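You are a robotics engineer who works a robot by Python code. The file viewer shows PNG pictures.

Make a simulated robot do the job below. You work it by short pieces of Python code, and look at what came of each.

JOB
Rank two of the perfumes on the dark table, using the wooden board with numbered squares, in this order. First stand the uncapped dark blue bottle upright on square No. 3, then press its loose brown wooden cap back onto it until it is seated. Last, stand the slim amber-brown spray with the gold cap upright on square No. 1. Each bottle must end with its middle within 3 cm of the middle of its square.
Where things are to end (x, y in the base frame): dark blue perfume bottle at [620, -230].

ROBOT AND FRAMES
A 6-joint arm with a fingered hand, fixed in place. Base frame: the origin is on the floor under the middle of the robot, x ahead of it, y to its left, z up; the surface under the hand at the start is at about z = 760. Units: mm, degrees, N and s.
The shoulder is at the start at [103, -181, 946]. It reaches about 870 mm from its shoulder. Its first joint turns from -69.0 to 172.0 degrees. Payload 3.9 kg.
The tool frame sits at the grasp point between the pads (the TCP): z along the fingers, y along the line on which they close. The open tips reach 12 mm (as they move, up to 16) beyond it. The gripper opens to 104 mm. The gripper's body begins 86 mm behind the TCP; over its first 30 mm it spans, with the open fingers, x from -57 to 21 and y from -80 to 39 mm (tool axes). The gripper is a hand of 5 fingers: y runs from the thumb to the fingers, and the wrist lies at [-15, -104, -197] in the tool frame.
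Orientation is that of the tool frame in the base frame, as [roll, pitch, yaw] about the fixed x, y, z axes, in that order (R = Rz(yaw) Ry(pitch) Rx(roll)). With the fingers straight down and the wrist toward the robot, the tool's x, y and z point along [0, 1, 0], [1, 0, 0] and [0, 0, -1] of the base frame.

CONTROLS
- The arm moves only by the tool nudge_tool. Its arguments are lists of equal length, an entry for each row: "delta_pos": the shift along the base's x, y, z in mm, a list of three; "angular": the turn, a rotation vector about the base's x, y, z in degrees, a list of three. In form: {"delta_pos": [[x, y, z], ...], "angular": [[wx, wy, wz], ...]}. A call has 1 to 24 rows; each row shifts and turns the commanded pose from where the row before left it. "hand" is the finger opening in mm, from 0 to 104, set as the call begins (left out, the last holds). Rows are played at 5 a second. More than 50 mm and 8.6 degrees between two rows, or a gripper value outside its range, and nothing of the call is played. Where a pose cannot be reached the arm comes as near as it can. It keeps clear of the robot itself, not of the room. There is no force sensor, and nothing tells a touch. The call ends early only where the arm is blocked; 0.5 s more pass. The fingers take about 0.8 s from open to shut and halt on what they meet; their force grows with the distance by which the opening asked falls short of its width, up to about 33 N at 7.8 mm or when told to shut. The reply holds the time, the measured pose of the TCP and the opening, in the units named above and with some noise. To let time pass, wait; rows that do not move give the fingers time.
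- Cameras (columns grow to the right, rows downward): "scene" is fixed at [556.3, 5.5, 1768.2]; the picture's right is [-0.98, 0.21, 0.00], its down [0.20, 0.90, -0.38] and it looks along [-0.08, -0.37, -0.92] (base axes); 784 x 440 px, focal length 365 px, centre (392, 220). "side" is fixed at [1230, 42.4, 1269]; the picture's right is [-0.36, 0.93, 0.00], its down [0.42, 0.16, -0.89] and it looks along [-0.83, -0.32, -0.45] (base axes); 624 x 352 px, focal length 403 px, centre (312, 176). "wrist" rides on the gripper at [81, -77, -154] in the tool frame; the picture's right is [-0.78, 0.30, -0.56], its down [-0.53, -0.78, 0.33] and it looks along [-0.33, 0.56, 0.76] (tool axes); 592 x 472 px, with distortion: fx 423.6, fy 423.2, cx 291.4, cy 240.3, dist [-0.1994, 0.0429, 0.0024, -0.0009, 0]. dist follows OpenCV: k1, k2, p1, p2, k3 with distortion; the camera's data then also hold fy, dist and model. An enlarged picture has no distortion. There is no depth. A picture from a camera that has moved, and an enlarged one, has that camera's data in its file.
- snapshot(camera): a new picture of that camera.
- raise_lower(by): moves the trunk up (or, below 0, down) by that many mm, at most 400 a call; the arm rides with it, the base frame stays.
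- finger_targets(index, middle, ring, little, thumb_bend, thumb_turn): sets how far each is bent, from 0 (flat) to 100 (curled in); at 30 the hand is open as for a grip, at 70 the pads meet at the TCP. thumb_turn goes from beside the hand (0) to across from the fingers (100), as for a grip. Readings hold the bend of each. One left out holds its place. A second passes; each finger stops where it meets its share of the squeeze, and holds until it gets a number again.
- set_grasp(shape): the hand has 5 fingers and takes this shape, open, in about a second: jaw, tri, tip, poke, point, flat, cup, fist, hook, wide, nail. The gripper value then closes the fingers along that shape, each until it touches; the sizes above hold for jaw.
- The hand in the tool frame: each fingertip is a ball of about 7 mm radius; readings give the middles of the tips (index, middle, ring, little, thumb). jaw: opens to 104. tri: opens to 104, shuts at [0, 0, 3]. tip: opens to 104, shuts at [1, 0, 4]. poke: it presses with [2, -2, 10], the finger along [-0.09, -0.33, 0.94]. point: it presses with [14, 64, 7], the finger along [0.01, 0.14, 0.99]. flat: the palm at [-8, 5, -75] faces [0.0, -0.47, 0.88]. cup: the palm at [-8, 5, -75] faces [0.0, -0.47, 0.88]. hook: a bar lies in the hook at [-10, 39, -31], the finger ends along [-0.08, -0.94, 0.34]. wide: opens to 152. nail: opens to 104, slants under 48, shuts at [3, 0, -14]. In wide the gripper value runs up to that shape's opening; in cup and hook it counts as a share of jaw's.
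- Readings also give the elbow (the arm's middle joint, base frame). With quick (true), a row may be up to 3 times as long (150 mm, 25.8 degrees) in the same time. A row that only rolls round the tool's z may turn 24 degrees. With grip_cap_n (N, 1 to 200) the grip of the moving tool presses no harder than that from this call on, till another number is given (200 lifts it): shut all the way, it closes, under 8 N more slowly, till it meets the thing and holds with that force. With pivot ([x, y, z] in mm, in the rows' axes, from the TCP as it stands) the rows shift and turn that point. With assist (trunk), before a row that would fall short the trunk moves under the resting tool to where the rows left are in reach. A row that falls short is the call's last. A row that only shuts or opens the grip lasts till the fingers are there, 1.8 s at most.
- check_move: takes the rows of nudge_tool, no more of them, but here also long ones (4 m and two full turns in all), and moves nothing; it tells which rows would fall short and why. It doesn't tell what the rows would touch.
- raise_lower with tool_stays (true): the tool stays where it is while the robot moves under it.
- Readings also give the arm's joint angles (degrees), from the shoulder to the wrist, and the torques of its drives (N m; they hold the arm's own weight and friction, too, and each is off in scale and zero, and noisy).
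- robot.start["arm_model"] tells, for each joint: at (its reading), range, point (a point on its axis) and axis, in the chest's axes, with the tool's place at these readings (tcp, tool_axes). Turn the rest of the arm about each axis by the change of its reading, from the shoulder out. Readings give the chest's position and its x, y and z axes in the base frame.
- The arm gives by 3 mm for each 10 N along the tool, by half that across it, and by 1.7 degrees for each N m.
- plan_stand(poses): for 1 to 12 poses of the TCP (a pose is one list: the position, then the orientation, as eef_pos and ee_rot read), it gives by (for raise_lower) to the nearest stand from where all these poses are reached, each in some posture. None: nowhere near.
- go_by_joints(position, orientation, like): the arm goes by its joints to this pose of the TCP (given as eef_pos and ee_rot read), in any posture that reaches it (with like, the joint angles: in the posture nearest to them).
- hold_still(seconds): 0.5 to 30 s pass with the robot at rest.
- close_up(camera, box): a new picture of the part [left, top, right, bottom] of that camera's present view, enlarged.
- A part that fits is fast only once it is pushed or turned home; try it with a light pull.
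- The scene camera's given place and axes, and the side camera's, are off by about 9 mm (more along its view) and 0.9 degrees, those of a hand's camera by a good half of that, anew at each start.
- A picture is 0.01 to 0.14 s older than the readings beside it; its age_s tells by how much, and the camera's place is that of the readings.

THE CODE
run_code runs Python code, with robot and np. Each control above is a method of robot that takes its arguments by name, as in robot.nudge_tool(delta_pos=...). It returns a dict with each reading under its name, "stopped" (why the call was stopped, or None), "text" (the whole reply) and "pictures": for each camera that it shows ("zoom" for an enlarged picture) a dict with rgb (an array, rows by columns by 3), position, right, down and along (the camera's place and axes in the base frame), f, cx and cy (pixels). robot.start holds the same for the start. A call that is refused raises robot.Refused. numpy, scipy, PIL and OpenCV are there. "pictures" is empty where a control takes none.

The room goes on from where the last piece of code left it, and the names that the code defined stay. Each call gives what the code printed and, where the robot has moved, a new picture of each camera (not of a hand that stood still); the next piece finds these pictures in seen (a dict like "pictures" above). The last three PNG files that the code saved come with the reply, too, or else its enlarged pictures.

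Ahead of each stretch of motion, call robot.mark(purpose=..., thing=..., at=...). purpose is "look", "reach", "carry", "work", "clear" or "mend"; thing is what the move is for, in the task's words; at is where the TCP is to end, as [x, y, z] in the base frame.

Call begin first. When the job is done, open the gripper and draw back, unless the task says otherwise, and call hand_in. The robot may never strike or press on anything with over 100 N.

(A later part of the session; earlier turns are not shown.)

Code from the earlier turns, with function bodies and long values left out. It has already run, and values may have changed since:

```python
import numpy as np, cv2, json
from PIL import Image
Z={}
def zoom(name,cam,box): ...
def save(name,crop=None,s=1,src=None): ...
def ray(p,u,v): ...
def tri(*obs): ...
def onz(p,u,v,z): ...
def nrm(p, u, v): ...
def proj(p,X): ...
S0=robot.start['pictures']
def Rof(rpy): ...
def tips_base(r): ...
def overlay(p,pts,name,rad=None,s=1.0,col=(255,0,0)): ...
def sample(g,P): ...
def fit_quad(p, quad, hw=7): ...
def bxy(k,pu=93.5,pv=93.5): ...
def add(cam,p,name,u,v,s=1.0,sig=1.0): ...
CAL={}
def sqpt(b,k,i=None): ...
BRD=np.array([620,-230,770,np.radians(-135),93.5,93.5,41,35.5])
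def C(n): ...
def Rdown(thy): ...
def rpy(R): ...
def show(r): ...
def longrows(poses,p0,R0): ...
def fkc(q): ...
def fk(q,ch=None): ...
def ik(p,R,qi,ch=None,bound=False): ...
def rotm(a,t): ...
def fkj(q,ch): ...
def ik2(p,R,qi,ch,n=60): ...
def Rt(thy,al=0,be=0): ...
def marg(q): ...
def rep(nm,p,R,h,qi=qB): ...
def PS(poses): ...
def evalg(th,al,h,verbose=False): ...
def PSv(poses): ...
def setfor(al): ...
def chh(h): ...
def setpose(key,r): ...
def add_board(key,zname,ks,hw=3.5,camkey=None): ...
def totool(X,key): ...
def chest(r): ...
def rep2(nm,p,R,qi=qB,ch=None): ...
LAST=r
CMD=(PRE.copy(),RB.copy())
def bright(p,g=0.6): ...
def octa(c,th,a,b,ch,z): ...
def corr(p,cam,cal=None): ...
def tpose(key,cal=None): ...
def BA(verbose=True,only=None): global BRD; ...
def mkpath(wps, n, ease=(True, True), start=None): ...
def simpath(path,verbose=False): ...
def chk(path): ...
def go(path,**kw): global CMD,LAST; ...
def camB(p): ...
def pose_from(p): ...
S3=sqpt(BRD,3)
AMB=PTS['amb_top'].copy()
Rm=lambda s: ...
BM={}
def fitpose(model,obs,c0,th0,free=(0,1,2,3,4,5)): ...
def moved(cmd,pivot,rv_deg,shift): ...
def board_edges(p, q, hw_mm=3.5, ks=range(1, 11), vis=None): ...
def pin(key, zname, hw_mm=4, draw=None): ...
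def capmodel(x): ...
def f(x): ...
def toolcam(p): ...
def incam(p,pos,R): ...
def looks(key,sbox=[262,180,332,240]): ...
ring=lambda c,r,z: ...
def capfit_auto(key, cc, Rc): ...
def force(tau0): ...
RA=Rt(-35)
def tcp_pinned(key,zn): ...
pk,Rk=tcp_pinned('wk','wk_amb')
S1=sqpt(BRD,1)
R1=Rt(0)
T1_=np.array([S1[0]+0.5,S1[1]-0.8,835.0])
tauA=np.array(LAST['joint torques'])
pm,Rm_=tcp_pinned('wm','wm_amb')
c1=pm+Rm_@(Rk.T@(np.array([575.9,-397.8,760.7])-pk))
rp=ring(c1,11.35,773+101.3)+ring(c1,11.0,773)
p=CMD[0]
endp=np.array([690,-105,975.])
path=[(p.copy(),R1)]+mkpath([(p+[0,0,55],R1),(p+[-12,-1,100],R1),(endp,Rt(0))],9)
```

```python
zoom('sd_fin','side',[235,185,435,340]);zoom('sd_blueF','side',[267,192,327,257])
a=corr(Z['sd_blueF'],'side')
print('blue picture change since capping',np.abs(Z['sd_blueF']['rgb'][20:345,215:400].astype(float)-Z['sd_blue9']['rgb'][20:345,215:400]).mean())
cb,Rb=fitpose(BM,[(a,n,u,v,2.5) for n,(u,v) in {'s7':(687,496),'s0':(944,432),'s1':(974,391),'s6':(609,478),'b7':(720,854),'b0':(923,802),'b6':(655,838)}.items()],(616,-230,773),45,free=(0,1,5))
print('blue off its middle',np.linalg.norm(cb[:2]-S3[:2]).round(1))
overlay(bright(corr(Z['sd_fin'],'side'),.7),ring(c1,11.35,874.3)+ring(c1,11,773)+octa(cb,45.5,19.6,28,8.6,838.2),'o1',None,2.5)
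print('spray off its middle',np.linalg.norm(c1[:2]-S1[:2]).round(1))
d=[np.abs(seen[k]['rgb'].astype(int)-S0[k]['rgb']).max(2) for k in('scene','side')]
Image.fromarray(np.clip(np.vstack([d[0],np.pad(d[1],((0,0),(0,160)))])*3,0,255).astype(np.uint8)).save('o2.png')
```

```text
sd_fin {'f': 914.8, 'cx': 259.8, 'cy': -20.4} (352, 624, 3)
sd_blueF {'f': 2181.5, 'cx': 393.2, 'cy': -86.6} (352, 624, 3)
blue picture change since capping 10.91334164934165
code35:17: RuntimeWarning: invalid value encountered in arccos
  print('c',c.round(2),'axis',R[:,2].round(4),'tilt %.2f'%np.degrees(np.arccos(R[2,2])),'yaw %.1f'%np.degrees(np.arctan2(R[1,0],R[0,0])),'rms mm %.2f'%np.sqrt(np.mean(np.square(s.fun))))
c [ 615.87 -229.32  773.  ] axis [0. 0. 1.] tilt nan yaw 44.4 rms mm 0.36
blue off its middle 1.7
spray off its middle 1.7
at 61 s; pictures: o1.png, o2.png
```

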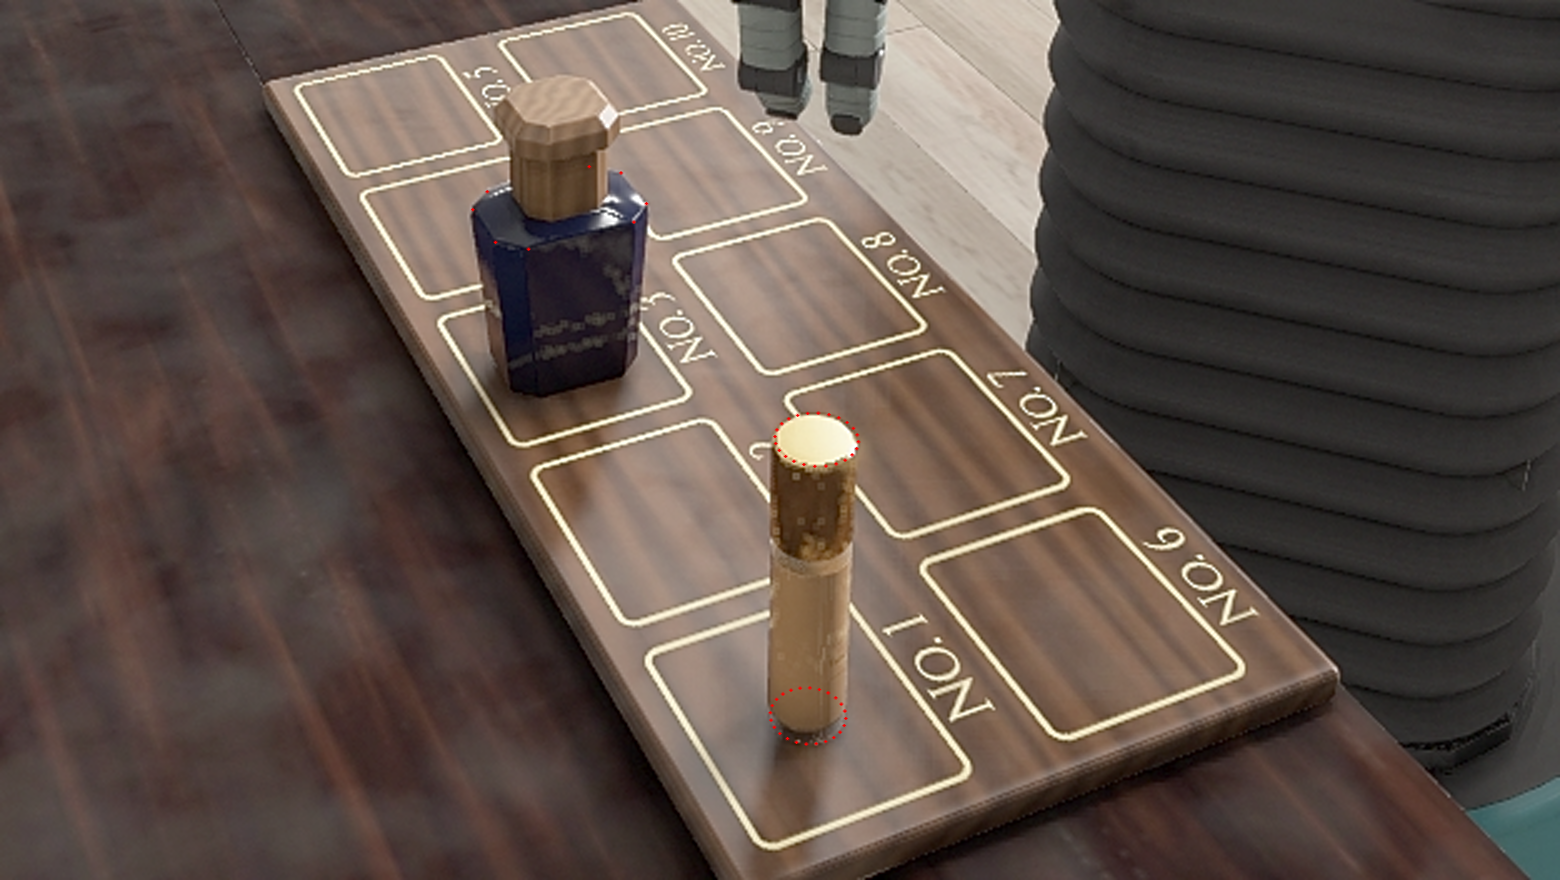

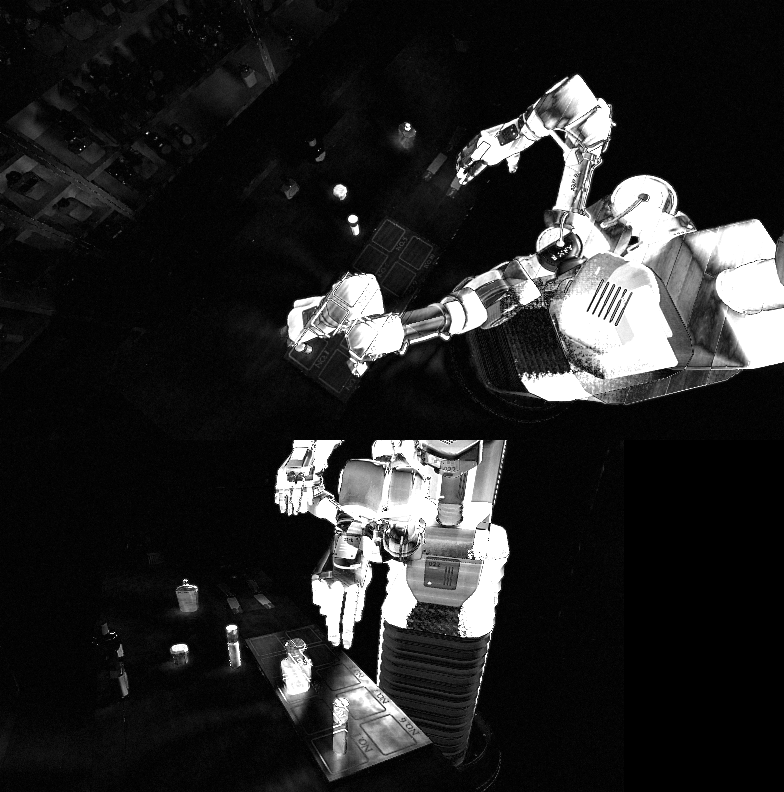

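Request:
hand_in()

```text
Handed in.
```

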